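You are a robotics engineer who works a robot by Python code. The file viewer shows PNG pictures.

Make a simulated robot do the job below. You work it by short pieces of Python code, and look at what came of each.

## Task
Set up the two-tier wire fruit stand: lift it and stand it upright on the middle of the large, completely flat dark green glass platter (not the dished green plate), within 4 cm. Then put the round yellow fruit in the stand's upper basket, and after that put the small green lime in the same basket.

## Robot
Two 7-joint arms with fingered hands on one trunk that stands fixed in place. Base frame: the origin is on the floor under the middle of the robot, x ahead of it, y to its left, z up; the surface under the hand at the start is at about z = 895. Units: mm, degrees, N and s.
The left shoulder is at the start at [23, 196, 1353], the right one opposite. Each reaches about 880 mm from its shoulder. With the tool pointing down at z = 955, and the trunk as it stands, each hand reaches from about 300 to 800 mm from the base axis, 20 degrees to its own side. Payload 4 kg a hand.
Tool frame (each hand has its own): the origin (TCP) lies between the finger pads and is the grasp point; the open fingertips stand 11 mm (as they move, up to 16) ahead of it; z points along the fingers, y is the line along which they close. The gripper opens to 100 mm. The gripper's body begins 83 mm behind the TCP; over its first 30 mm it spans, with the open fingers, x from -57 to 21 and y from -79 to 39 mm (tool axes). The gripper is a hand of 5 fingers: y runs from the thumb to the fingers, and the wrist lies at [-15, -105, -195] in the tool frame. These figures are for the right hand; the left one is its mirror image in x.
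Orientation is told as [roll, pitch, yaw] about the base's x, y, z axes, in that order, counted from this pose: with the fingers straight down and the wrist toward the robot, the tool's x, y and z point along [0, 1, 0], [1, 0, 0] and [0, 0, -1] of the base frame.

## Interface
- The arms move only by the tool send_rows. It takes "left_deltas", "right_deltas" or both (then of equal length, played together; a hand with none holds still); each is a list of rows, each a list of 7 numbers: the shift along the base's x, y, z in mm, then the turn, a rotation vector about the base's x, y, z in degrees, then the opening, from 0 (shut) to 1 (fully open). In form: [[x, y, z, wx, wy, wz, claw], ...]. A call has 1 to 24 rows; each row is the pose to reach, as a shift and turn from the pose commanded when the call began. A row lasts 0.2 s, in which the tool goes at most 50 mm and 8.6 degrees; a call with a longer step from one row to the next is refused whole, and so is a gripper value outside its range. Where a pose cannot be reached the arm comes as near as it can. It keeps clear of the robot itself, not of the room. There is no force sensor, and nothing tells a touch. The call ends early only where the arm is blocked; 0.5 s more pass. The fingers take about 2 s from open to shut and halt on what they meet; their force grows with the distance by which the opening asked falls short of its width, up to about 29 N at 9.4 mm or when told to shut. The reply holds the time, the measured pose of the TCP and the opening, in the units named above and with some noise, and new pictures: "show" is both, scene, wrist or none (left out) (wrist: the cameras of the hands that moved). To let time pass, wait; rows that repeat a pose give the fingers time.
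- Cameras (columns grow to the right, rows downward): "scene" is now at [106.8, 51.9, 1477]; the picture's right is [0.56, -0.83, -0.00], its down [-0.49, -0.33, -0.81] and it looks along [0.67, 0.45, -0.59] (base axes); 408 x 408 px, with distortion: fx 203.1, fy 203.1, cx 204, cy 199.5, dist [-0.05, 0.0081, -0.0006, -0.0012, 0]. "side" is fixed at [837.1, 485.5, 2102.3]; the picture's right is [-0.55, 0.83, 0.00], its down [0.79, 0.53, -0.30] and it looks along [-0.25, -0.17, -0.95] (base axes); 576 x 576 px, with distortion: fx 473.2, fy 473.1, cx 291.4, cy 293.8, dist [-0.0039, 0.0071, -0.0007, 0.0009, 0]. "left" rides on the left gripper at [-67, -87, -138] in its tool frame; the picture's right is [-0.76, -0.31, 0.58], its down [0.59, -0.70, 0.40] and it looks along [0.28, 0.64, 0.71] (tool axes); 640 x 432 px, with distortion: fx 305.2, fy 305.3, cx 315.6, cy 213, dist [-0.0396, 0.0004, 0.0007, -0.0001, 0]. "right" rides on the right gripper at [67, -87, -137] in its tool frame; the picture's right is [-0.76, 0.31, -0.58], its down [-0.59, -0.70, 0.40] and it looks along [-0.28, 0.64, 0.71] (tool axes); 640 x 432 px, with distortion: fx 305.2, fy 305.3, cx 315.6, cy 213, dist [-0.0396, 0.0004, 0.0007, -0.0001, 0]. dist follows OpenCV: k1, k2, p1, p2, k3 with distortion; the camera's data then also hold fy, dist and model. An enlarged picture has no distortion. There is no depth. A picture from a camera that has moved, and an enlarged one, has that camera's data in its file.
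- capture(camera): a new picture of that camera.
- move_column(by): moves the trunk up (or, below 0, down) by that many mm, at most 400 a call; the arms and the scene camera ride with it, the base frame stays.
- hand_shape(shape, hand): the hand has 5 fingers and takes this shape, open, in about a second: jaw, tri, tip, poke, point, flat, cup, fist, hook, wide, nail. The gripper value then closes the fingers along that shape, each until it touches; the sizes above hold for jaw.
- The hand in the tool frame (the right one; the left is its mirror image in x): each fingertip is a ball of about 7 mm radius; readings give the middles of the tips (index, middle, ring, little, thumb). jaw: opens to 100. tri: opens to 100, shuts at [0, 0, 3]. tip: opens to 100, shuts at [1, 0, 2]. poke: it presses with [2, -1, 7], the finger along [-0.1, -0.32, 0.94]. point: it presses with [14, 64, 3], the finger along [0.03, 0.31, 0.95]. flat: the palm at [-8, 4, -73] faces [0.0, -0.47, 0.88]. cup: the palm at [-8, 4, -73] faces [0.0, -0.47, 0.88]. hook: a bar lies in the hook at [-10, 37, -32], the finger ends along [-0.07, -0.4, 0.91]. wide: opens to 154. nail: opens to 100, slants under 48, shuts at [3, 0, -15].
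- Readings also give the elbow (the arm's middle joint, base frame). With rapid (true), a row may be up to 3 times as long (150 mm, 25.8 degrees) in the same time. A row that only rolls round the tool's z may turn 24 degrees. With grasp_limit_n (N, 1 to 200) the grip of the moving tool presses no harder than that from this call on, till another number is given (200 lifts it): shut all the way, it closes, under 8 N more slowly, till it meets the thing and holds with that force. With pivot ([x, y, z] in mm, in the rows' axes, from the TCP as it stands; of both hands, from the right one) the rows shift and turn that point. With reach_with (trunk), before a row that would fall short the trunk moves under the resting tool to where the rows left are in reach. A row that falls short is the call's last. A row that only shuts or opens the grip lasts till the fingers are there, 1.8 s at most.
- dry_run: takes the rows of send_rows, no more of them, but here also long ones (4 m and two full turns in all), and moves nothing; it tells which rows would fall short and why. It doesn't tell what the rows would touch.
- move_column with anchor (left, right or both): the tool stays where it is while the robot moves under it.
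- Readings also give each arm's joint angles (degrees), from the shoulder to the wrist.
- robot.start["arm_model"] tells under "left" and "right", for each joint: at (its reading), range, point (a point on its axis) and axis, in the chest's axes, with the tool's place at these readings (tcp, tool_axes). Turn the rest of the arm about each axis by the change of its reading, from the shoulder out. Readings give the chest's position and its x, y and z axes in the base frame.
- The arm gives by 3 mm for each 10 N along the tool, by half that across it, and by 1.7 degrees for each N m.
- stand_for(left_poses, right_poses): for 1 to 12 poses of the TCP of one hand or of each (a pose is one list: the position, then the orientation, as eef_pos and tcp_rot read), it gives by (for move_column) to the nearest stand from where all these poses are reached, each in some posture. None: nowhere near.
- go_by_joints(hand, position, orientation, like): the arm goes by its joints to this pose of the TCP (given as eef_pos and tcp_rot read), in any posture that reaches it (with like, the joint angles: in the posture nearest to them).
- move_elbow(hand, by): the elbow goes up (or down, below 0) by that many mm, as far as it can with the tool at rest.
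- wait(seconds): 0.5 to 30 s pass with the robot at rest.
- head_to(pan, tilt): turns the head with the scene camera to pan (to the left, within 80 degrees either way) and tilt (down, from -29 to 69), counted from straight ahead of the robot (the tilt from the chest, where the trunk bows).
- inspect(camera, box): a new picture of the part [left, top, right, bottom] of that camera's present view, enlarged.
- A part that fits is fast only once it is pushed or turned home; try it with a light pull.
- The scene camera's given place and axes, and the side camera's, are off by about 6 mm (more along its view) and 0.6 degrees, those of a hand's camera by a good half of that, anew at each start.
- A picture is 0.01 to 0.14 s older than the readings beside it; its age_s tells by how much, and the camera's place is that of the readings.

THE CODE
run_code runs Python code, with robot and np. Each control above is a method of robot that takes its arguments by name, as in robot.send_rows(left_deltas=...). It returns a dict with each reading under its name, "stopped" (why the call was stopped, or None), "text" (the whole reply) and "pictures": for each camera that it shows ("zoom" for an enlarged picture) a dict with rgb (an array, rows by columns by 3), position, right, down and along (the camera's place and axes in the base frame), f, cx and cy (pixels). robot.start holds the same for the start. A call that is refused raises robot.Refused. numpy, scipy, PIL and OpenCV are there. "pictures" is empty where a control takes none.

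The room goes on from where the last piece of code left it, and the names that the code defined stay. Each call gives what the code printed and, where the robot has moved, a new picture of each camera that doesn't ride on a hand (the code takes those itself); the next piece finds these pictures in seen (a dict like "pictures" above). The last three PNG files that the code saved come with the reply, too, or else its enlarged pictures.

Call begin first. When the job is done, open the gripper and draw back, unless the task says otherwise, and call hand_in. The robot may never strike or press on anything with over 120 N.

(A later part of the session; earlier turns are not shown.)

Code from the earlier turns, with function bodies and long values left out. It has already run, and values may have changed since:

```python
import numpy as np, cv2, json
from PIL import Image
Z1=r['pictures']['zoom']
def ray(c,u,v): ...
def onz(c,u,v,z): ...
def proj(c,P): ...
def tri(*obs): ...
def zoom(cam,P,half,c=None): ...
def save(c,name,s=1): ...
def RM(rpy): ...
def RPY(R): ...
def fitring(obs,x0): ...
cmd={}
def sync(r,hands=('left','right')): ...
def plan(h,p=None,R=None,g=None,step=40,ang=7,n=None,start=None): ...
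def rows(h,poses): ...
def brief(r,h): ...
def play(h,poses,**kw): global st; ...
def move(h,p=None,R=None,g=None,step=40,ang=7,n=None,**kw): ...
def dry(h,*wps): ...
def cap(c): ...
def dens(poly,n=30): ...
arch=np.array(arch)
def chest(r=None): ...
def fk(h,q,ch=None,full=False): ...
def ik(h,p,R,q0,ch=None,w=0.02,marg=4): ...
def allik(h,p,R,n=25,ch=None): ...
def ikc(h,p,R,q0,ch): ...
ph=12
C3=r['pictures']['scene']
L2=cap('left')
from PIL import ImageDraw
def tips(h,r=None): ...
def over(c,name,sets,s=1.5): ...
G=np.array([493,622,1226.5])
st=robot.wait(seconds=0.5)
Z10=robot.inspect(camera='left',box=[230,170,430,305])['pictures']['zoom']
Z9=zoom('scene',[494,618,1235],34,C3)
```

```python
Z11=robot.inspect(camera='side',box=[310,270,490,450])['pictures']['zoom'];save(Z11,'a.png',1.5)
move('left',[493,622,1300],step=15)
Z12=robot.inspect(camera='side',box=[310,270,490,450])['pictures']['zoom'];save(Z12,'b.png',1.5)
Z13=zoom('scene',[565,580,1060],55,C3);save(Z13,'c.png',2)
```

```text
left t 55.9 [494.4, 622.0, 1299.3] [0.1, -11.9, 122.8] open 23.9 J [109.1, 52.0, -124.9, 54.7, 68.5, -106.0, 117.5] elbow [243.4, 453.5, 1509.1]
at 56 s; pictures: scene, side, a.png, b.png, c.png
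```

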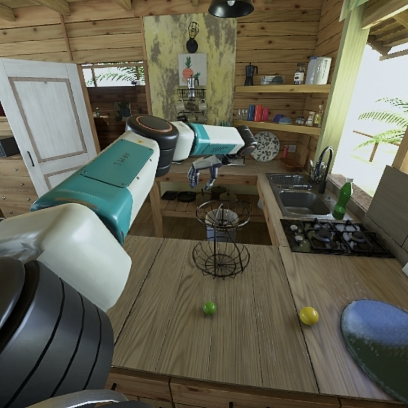

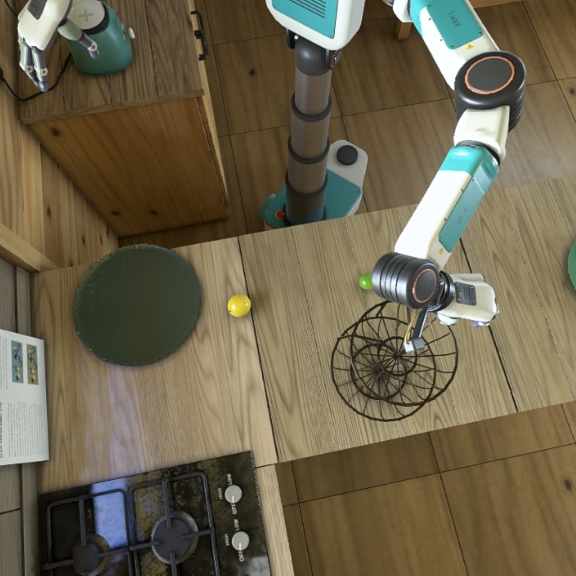

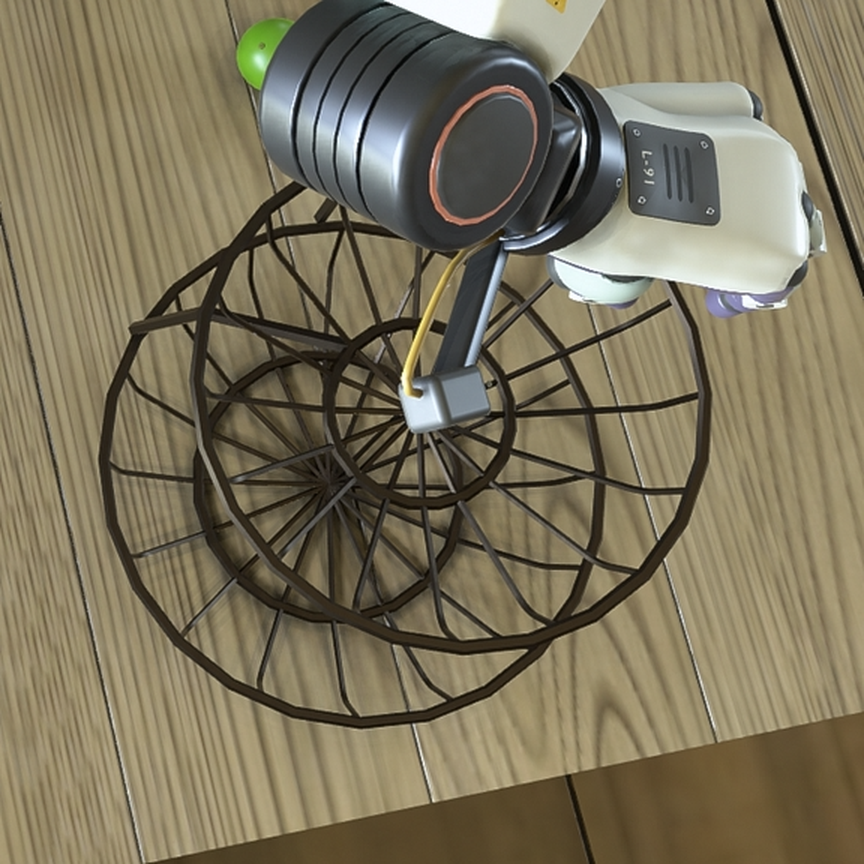

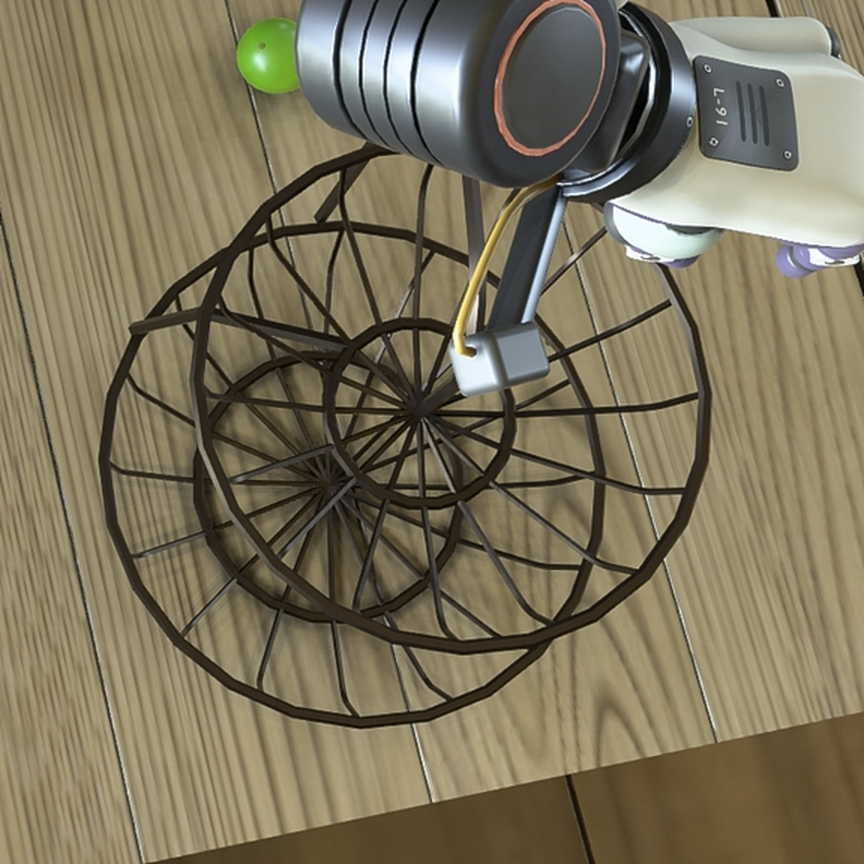

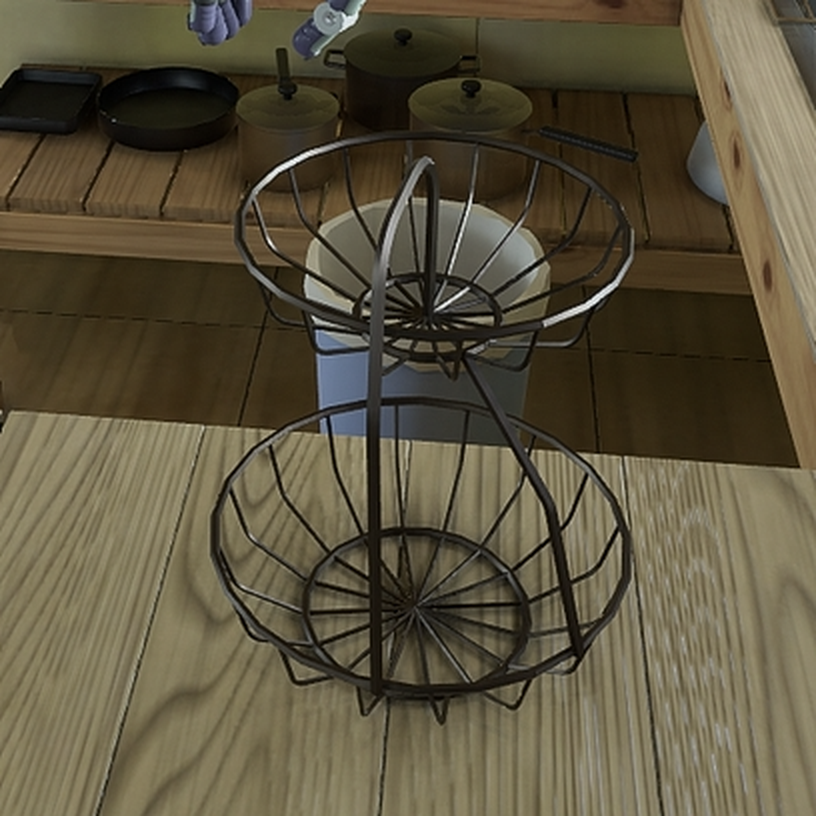

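```python
b0=onz(Z1,221,324,901.6);b1=onz(Z12,330/1.5,484/1.5,901.6)
u0=onz(Z1,300,274,1118);u1=onz(Z12,420/1.5,412/1.5,1118)
a0=onz(Z1,92,220,965);a1=onz(Z12,132/1.5,329/1.5,965)
print(b1-b0,u1-u0,a1-a0, b1,u1)
sh=(u1-u0+b1-b0)/2
arch2=arch+sh
G=np.array([493,622,1226.5])+sh;print(G)
move('left',[G[0],G[1],1290],g=0.45)
st=robot.wait(seconds=0.5);brief(st,'left')
Z10=robot.inspect(camera='left',box=[260,190,520,366])['pictures']['zoom']
over(Z10,'a.png',[(tips('left'),'red'),(arch2,'lime')])
Z9=zoom('scene',G+[0,0,40],34,C3);over(Z9,'b.png',[(tips('left'),'red'),(arch2,'lime')],2)
```

```text
[ 41.66497618 -64.39684079   0.        ] [ 42.50132588 -63.02747613   0.        ] [ 42.00258928 -64.00344411   0.        ] [568.69468416 572.55631356 901.6       ] [ 568.21597676  573.73284912 1118.        ]
[ 535.08315103  558.28784154 1226.5       ]
left t 56.7 [535.2, 558.5, 1288.3] [0.2, -11.9, 122.8] open 41.1 J [104.1, 43.3, -121.0, 49.6, 71.0, -108.6, 121.0] elbow [284.4, 416.3, 1496.8]  
left t 57.2 [535.0, 557.8, 1289.2] [0.1, -11.9, 122.8] open 41.8 J [104.2, 43.3, -121.0, 49.8, 71.0, -108.7, 121.1] elbow [283.1, 413.6, 1498.9]
at 57 s; pictures: scene, side, a.png, b.png
```

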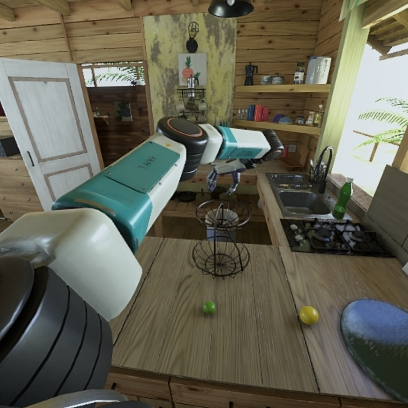

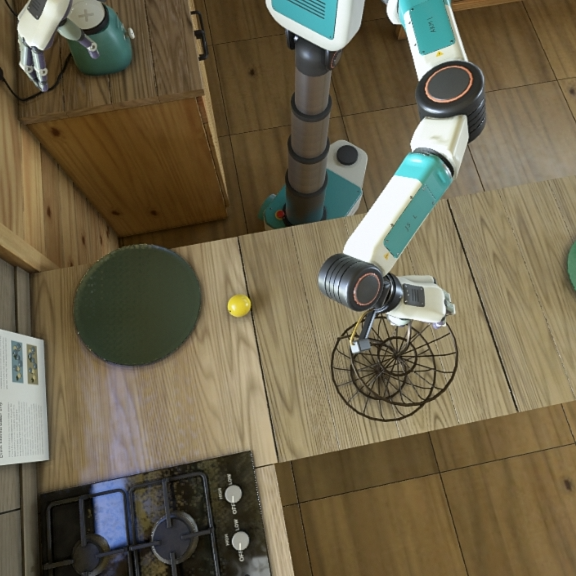

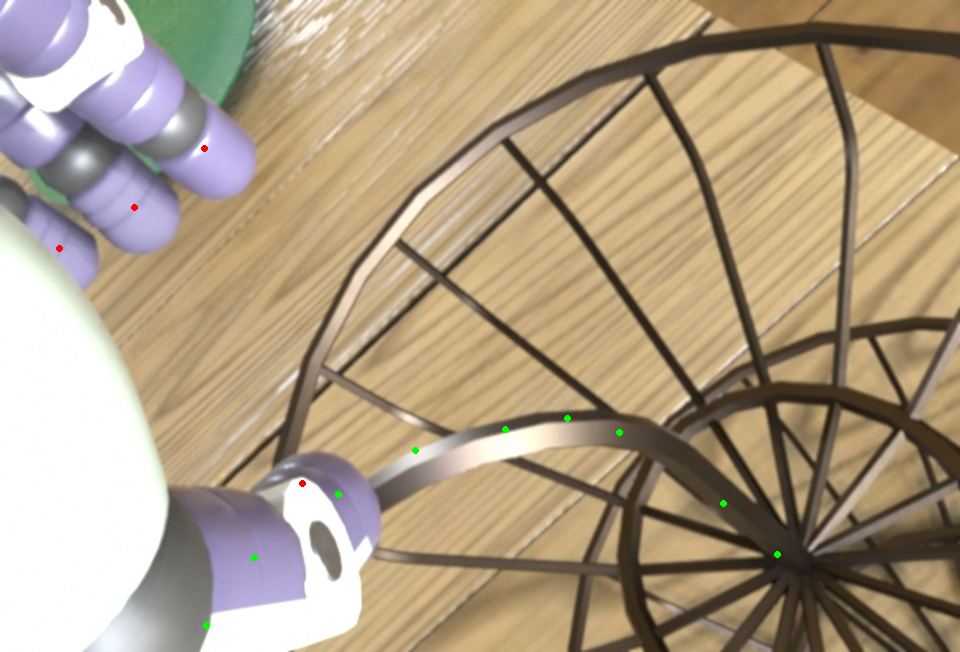

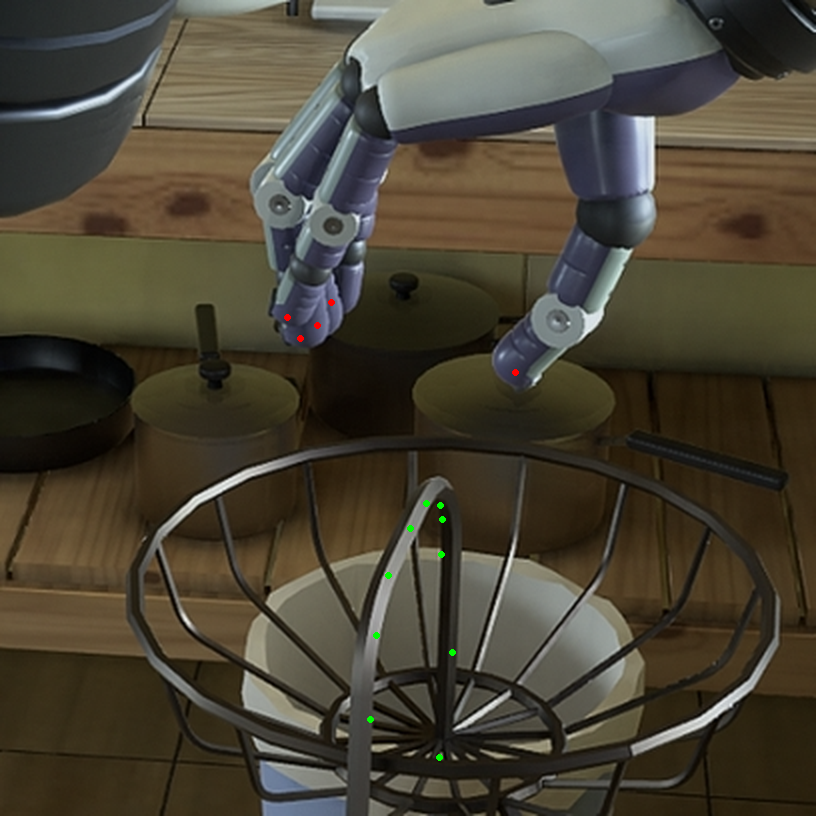

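```python
def sidepatch(): return robot.inspect(camera='side',box=[325,365,425,430])['pictures']['zoom']['rgb'].astype(float)
ref=sidepatch()
def moved():
    a=sidepatch();A=cv2.GaussianBlur(a.mean(2),(0,0),1.5);B=cv2.GaussianBlur(ref.mean(2),(0,0),1.5)
    return float((np.abs(A/A.mean()-B/B.mean())>0.25).mean())
for z in (1270,1255,1243,1234,1226.5):
    move('left',[G[0],G[1],z],step=10);m=moved();print(z,m)
    if m>0.02: break
Z10=robot.inspect(camera='left',box=[230,170,430,305])['pictures']['zoom']
over(Z10,'a.png',[(tips('left'),'red'),(arch2,'lime')])
Z9=zoom('scene',G,34,C3);over(Z9,'b.png',[],2)
```

```text
left t 58.0 [535.9, 558.6, 1269.3] [0.1, -11.9, 122.7] open 41.8 J [102.0, 43.4, -120.4, 49.8, 70.9, -107.4, 122.3] elbow [285.4, 415.3, 1494.0]  
1270 0.008599175347222222
left t 58.6 [534.6, 557.7, 1254.5] [0.2, -11.9, 122.8] open 41.8 J [100.3, 43.4, -119.9, 49.7, 70.9, -106.5, 123.2] elbow [285.9, 414.2, 1481.9]  
1255 0.01228539737654321
left t 59.4 [534.7, 558.4, 1242.9] [0.1, -11.9, 122.8] open 41.8 J [100.7, 42.8, -123.2, 49.6, 73.5, -104.6, 124.1] elbow [288.0, 408.7, 1481.6]  
1243 0.014588155864197531
left t 60.1 [534.9, 557.0, 1235.2] [0.1, -11.9, 122.8] open 41.8 J [99.7, 42.7, -123.0, 49.3, 73.4, -104.0, 124.5] elbow [288.7, 413.5, 1472.9]  
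1234 0.016643759645061727
left t 61.4 [533.5, 559.3, 1227.8] [0.1, -11.9, 122.8] open 41.8 J [98.8, 42.7, -122.7, 49.0, 73.3, -103.4, 124.8] elbow [291.0, 410.0, 1470.5]  
1226.5 0.017330970293209878
at 61 s; pictures: scene, side, a.png, b.png
```

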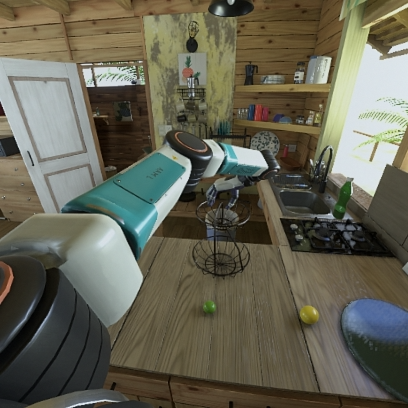

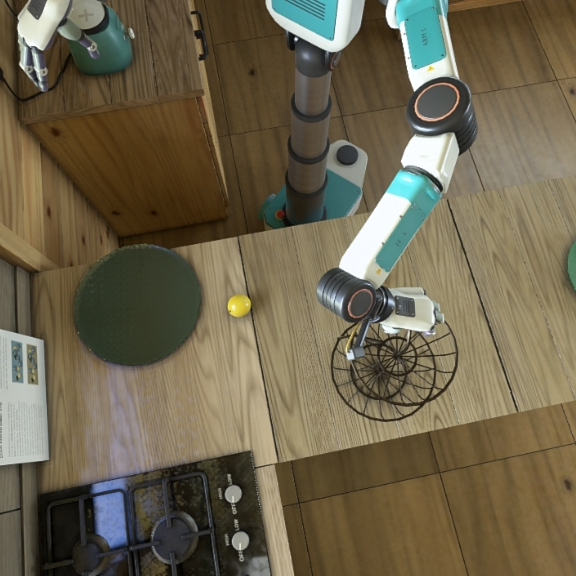

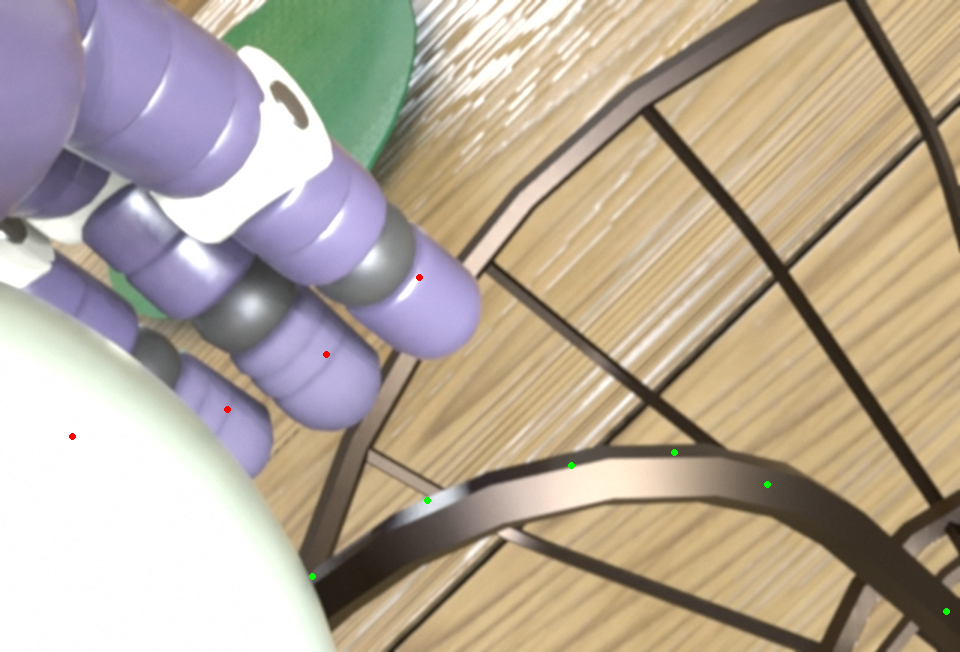

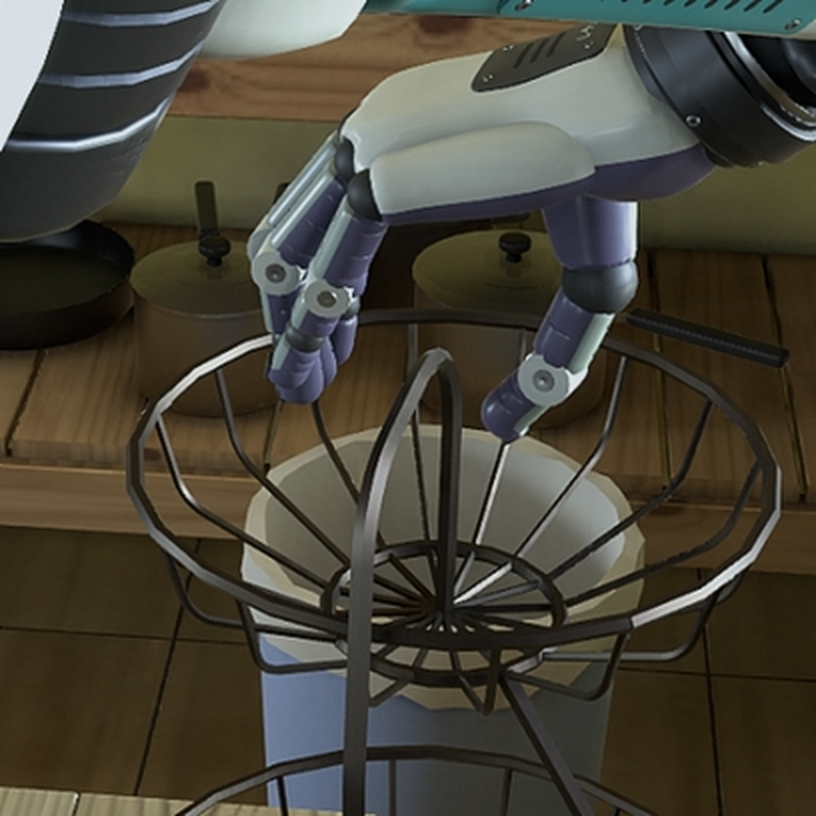

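```python
G2=G+np.array([1.6,-1.8,-1.5]);move('left',G2)
for g in (0.28,0.16,0.08,0.0):
    move('left',g=g,n=1);print(g,st['left_fingertips'])
st=robot.wait(seconds=1.5);brief(st,'left');print(st['left_fingertips'])
Z10=robot.inspect(camera='left',box=[230,190,430,325])['pictures']['zoom']
over(Z10,'a.png',[])
Z9=zoom('scene',G,34,C3);over(Z9,'b.png',[],2)
```

```text
left t 62.0 [536.7, 556.4, 1225.4] [0.1, -11.9, 122.8] open 41.8 J [98.3, 42.1, -122.5, 48.3, 73.4, -103.3, 124.7] elbow [294.1, 405.9, 1467.2]  
left t 63.0 [536.6, 556.5, 1225.5] [0.1, -11.9, 122.8] open 27.6 J [98.3, 42.1, -122.5, 48.3, 73.4, -103.3, 124.8] elbow [294.1, 405.9, 1467.2]  
0.28 [[-5.7, 21.1, 3.5], [10.9, 20.4, 4.3], [27.4, 22.7, 0.9], [42.6, 23.6, -12.0], [0.2, -20.1, 2.4]]
left t 64.2 [536.6, 556.5, 1225.5] [0.1, -11.9, 122.8] open 14.1 J [98.3, 42.1, -122.5, 48.3, 73.4, -103.3, 124.8] elbow [294.1, 405.9, 1467.2]  
0.16 [[-5.9, 14.2, 3.8], [11.0, 14.9, 3.9], [26.6, 15.5, 0.8], [42.8, 18.4, -12.1], [0.6, -15.6, 2.9]]
left t 65.1 [536.7, 556.3, 1225.4] [0.1, -11.9, 122.8] open 8.7 J [98.3, 42.1, -122.5, 48.3, 73.4, -103.3, 124.8] elbow [294.1, 405.9, 1467.2]  
0.08 [[-6.3, 10.5, 2.4], [11.5, 10.6, 2.7], [26.7, 11.5, 0.6], [43.7, 12.7, -11.0], [-0.6, -10.8, 1.3]]
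left t 66.8 [537.3, 557.2, 1227.1] [0.2, -11.9, 122.7] open 3.3 J [98.5, 42.2, -122.5, 48.5, 73.3, -103.5, 124.7] elbow [293.8, 407.1, 1468.4]  
0.0 [[-2.4, 6.1, 0.8], [11.2, 0.3, 1.1], [26.9, 1.2, -0.1], [43.0, 2.5, -12.2], [-0.3, -3.3, 0.8]]
left t 68.3 [537.4, 556.8, 1226.8] [0.2, -11.9, 122.8] open 0.0 J [98.4, 42.1, -122.5, 48.4, 73.3, -103.6, 124.8] elbow [291.5, 406.4, 1468.8]  
[[-5.0, 4.0, 1.2], [9.8, -0.4, 1.8], [27.1, 0.4, -0.6], [40.8, 1.8, -13.4], [0.5, -3.1, 2.2]]
at 68 s; pictures: scene, side, a.png, b.png
```

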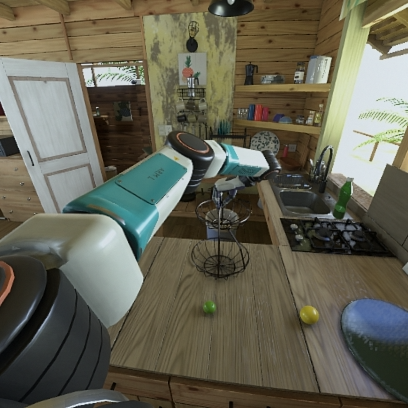

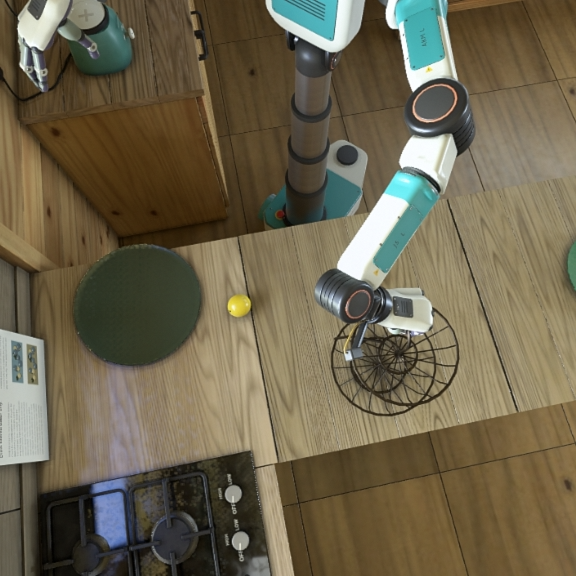

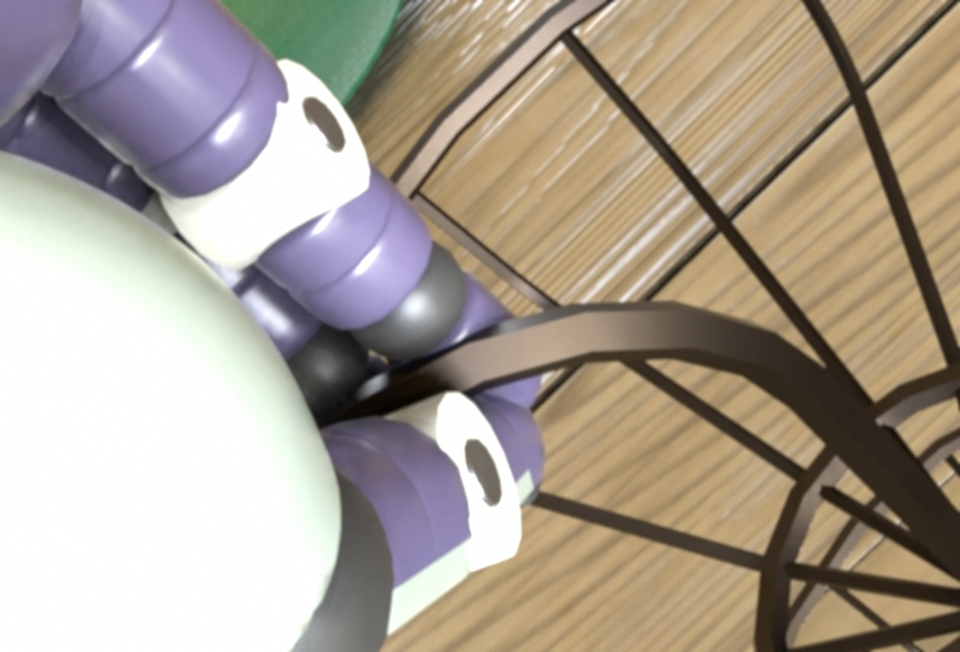

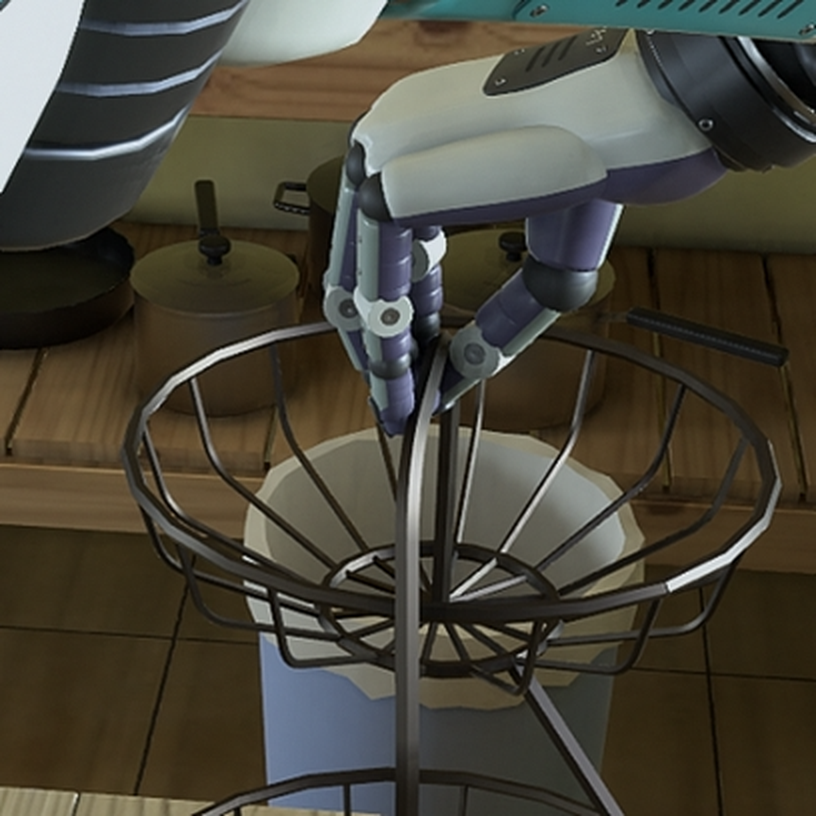

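```python
move('left',G2+[0,0,30],step=5)
st=robot.wait(seconds=1.0);brief(st,'left');print(st['left_fingertips'])
Z10=robot.inspect(camera='left',box=[230,190,430,325])['pictures']['zoom']
over(Z10,'a.png',[])
Z14=zoom('scene',[565,575,1090],58,C3);over(Z14,'b.png',[],2)
Z15=robot.inspect(camera='side',box=[310,270,490,450])['pictures']['zoom'];save(Z15,'c.png',1.5)
```

```text
left t 70.7 [537.5, 555.3, 1254.5] [0.2, -12.0, 122.7] open 0.0 J [101.2, 42.7, -121.7, 49.4, 72.3, -106.2, 123.3] elbow [288.2, 409.0, 1481.9]  
left t 71.7 [537.4, 555.4, 1254.7] [0.2, -11.9, 122.7] open 0.0 J [101.2, 42.7, -121.7, 49.4, 72.3, -106.2, 123.3] elbow [288.2, 409.0, 1481.9]  
[[-6.1, 4.8, 1.0], [11.4, -2.9, 1.0], [26.3, -2.8, -2.2], [42.5, 0.0, -12.9], [-0.6, -1.0, 1.1]]
at 72 s; pictures: scene, side, a.png, b.png, c.png
```

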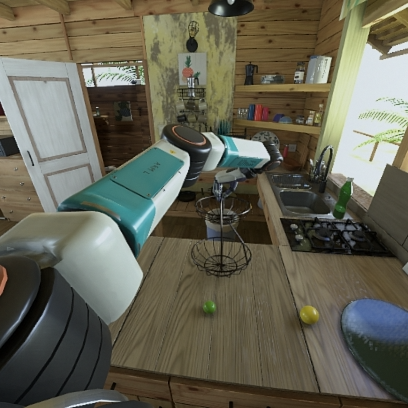

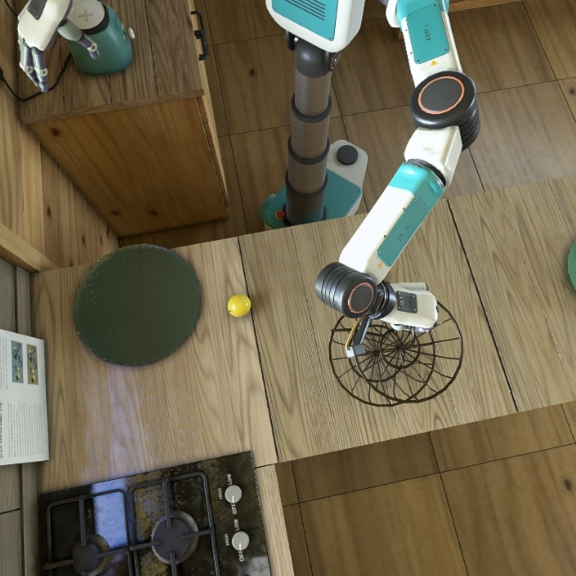

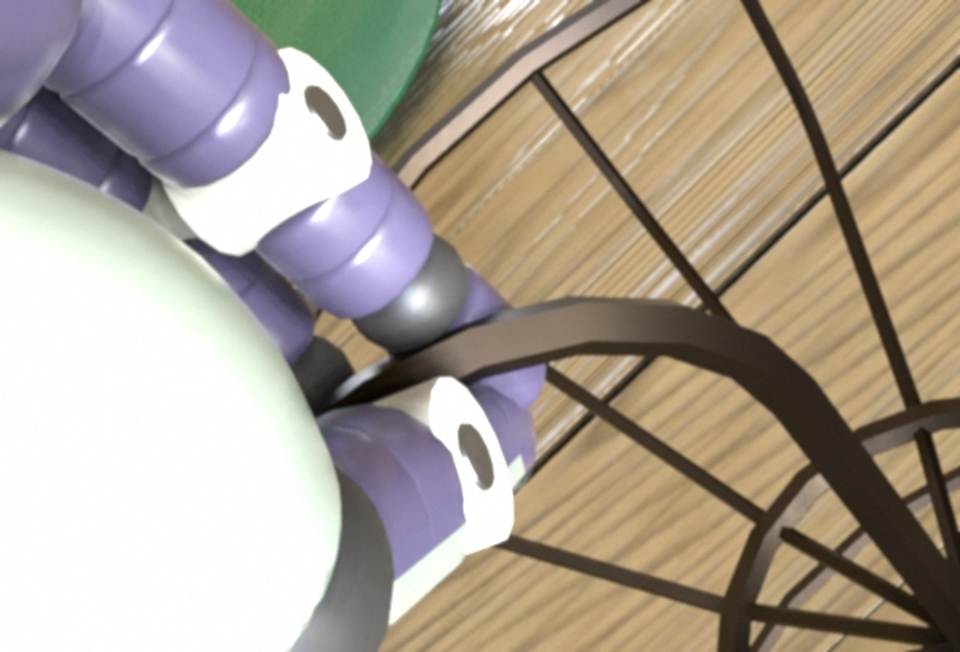

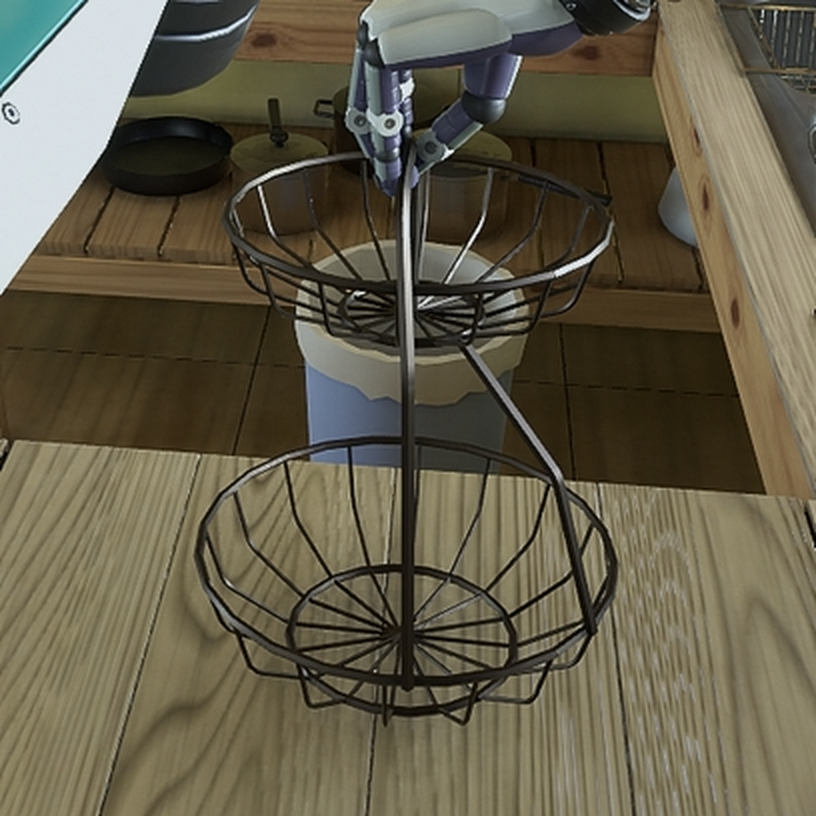

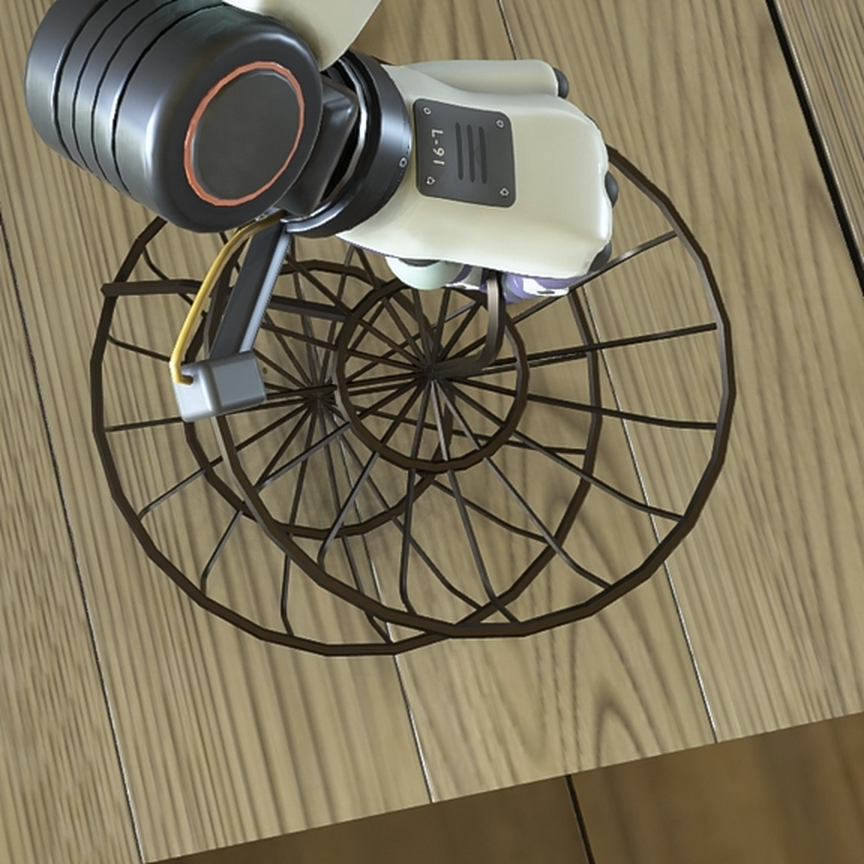

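```python
ub=tri((Z15,431/1.5,370/1.5),(Z14,421/2,311/2));bb=tri((Z15,322/1.5,397/1.5),(Z14,402/2,637/2));print(ub,bb)
ax=ub[0]-bb[0];print(ax,np.degrees(np.arccos(ax[2]/np.linalg.norm(ax))))
# reference with the stand at rest, same cameras
print(tri((Z12,420/1.5,412/1.5),(Z13,429/2,316/2)),tri((Z12,330/1.5,484/1.5),(Z13,415/2,609/2)))
move('left',G2+[0,0,95],step=8)
st=robot.wait(seconds=2.0);brief(st,'left');print(st['left_fingertips'])
Z10=robot.inspect(camera='left',box=[230,190,430,325])['pictures']['zoom']
over(Z10,'a.png',[])
Z14=zoom('scene',[555,570,1150],58,C3);over(Z14,'b.png',[],2)
Z15=robot.inspect(camera='side',box=[310,250,490,430])['pictures']['zoom'];save(Z15,'c.png',1.5)
```

```text
(array([ 561.6,  563.9, 1155.8]), [1.8, 1.8]) (array([540.4, 543.1, 936.2]), [0.9, 0.9])
[ 21.2  20.8 219.6] 7.702241130945888
(array([ 568.6,  573.5, 1119.3]), [0.1, 0.1]) (array([568.4, 572.7, 900.6]), [0.1, 0.1])
left t 73.9 [536.2, 556.1, 1320.3] [0.2, -11.9, 122.7] open 0.0 J [107.9, 42.4, -122.6, 49.0, 71.8, -110.6, 118.7] elbow [286.5, 410.1, 1512.8]  
left t 75.9 [536.5, 556.1, 1320.4] [0.2, -11.9, 122.8] open 0.0 J [107.9, 42.3, -122.6, 48.8, 71.7, -110.6, 118.6] elbow [282.5, 407.1, 1514.2]  
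[[-6.1, 4.8, 1.0], [11.4, -2.9, 1.0], [26.6, -1.7, -2.1], [42.2, 0.7, -14.2], [-0.3, -0.7, 1.7]]
at 76 s; pictures: scene, side, a.png, b.png, c.png
```

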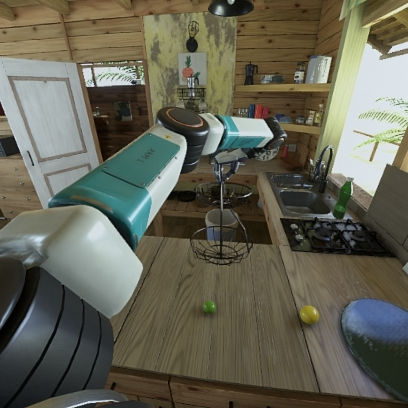

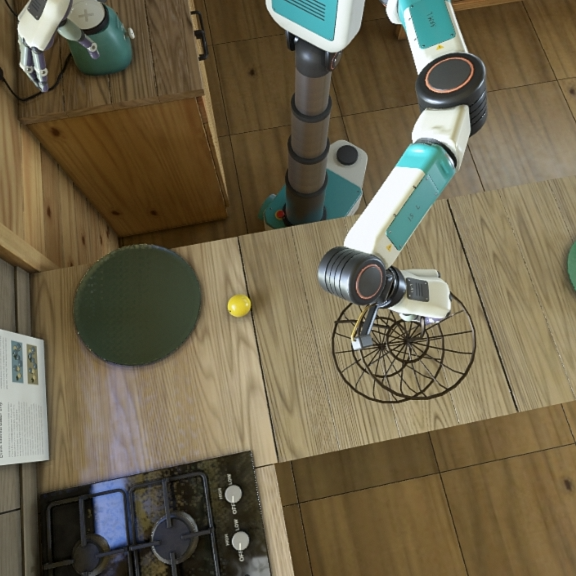

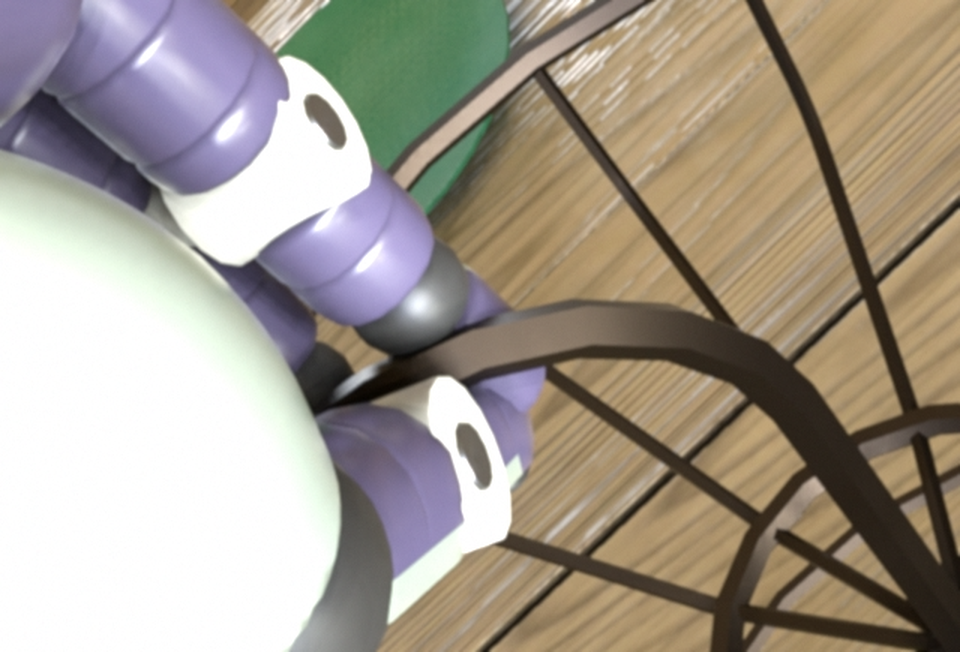

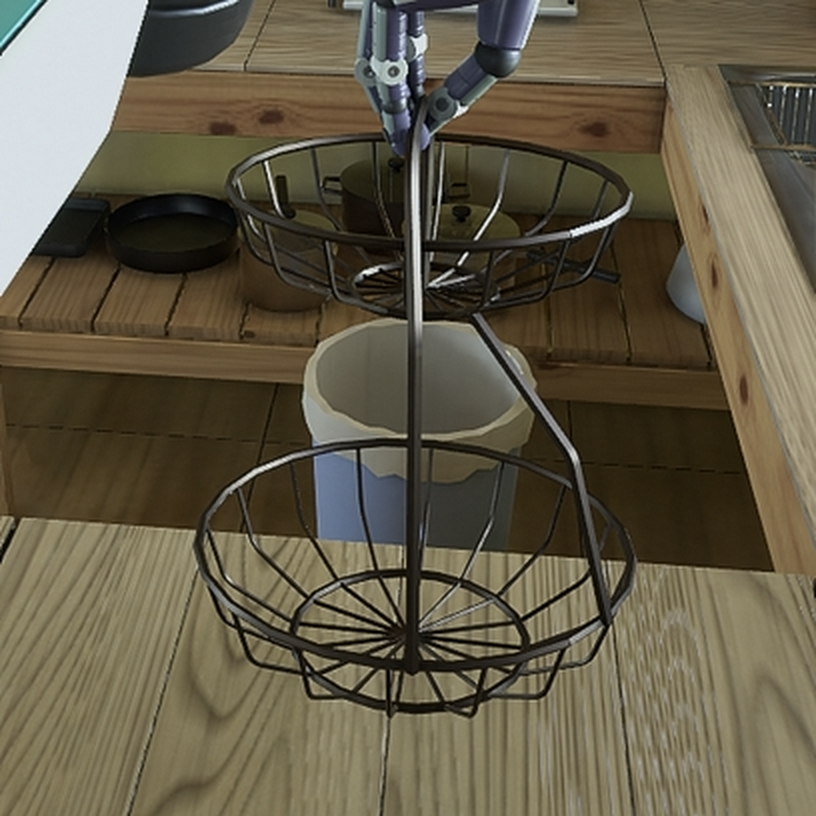

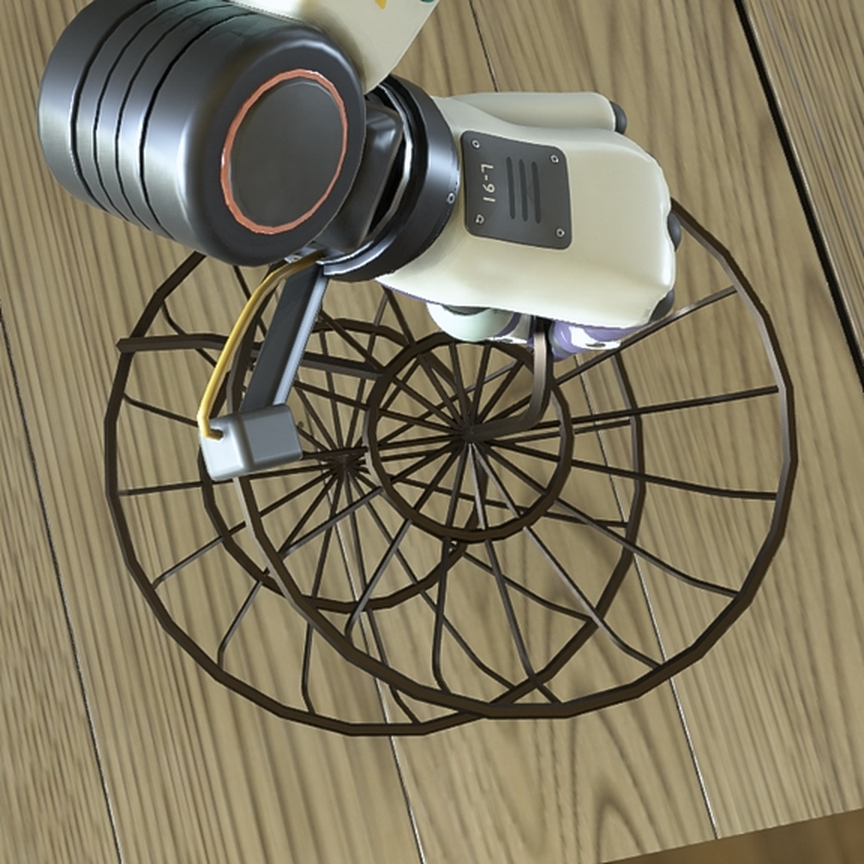

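```python
ub=tri((Z15,469/1.5,434/1.5),(Z14,424/2,284/2));bb=tri((Z15,343/1.5,465/1.5),(Z14,407/2,636/2));print(ub,bb)
Ph,Rh=np.array(st['left_eef_pos']),RM(st['left_tcp_rot'])
base_t=Rh.T@(bb[0]-Ph);up_t=Rh.T@(ub[0]-Ph);print(base_t,up_t)
WP=[([580,470,1325],[0,-ph,95]),([650,340,1328],[0,-ph,55]),([720,170,1328],[0,-ph,18]),([765,-40,1320],[0,-ph,-10])]
dry('left',*WP,([772,-50,1250],[0,-ph,-10]))
def smooth(h,wps,step=12,ang=2.5):
    poses=[];s=cmd[h]
    for p,R in wps:
        poses+=plan(h,p,R,None,step=step/8,ang=ang/8,start=s);s=poses[-1]
    N=len(poses);out=[];n=int(np.ceil(N/8*1.3))
    tt=np.linspace(0,1,n+1);v=np.minimum(1,np.minimum(tt,1-tt)/0.25+0.05);c=np.cumsum((v[1:]+v[:-1])/2);c/=c[-1]
    return [poses[max(0,int(round(x*N))-1)] for x in c]
play('left',smooth('left',WP[:1],step=12,ang=2))
play('left',smooth('left',WP[1:2],step=12,ang=2.4))
Z10=robot.inspect(camera='left',box=[230,190,430,325])['pictures']['zoom'];over(Z10,'a.png',[]);print(st['left_fingertips'])
```

```text
(array([ 559.6,  566.4, 1221. ]), [0.6, 0.6]) (array([ 537.6,  543. , 1000.1]), [1.2, 1.2])
[  5.08604398 -77.40504943 311.04260235] [-25.33326959 -24.2694584   96.38090496]
every row is in reach
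left fingertips at the last pose, as now bent (base frame): [[775.0, -57.0, 1250.0], [771.0, -39.0, 1248.0], [774.0, -23.0, 1252.0], [777.0, -8.0, 1264.0], [771.0, -50.0, 1249.0]]
left t 80.2 [579.8, 470.2, 1326.0] [0.2, -11.6, 94.8] open 0.0 J [112.7, 43.4, -122.0, 70.9, 67.0, -103.0, 114.5] elbow [273.9, 413.4, 1534.4]  
left t 84.9 [649.9, 338.9, 1329.7] [-0.3, -11.8, 55.2] open 0.0 J [112.8, 39.7, -118.2, 82.3, 60.1, -84.3, 98.9] elbow [284.4, 391.9, 1543.9]  
[[-6.1, 4.8, 1.0], [12.1, -3.3, 0.8], [26.6, -1.7, -2.1], [42.1, 3.6, -13.2], [0.8, 0.0, 1.4]]
at 85 s; pictures: scene, side, a.png
```

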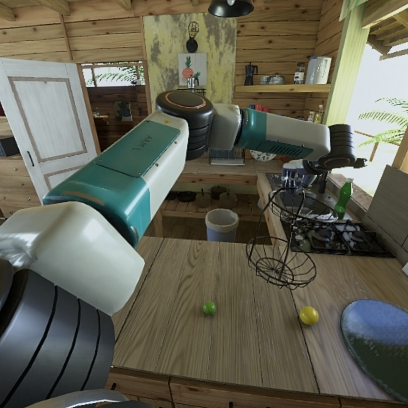

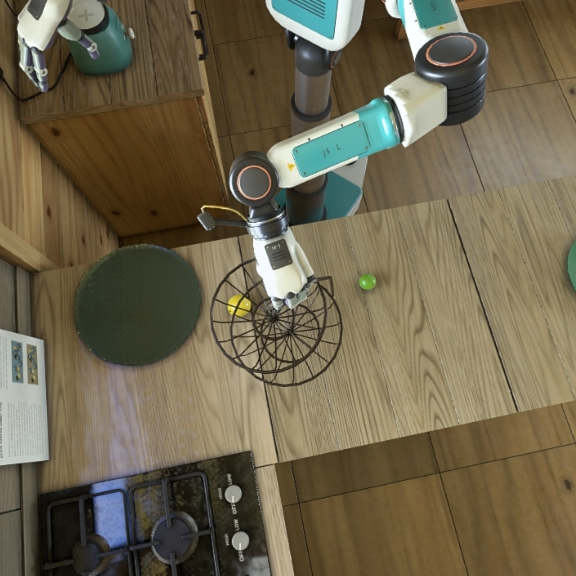

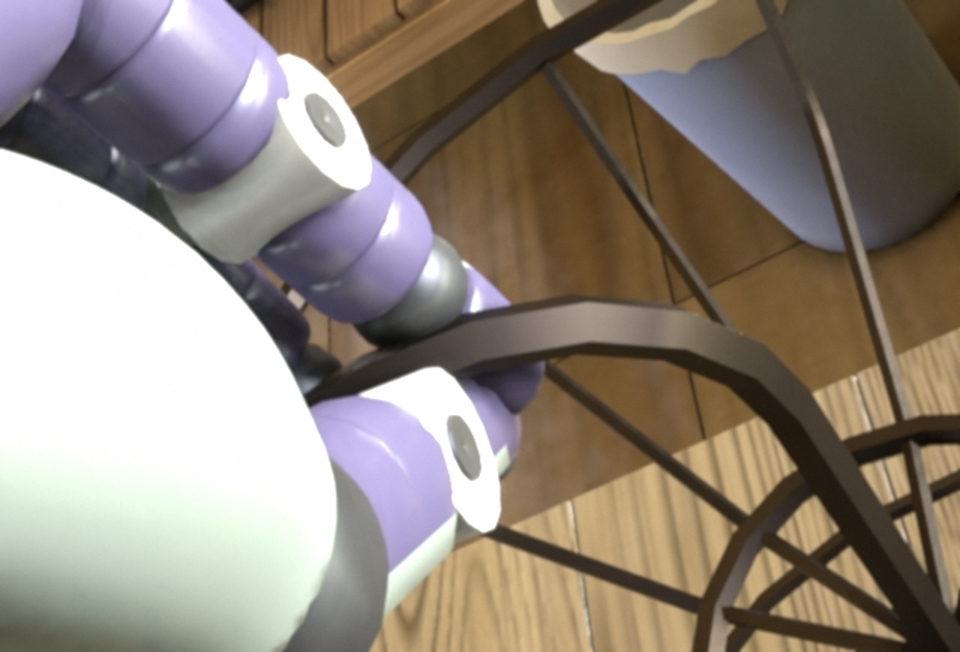

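```python
play('left',smooth('left',WP[2:],step=14,ang=2.6))
r=robot.head_to(pan=-5,tilt=35);C4=r['pictures']['scene'];st=r;brief(st,'left');print(st['left_fingertips'])
Z14=zoom('scene',[765,-47,1100],62,C4);over(Z14,'b.png',[],2)
Z15=robot.inspect(camera='side',box=[30,180,230,380])['pictures']['zoom'];save(Z15,'c.png',1.5)
Z10=robot.inspect(camera='left',box=[230,190,430,325])['pictures']['zoom'];over(Z10,'a.png',[])
```

```text
left t 94.6 [765.1, -39.5, 1320.2] [0.1, -11.8, -9.9] open 0.0 J [98.8, 1.7, -102.9, 42.2, 74.9, -47.4, 41.8] elbow [361.3, 176.7, 1492.8]  
left t 96.2 [765.1, -39.5, 1320.3] [0.1, -11.8, -9.9] open 0.0 J [98.8, 1.7, -102.8, 42.2, 74.9, -47.4, 41.8] elbow [361.3, 176.7, 1492.8]  
[[-5.8, 5.3, 1.0], [11.7, -4.1, 1.0], [26.5, -5.1, -1.7], [41.3, 2.1, -13.0], [0.5, 1.1, 0.2]]
at 96 s; pictures: scene, side, b.png, c.png, a.png
```

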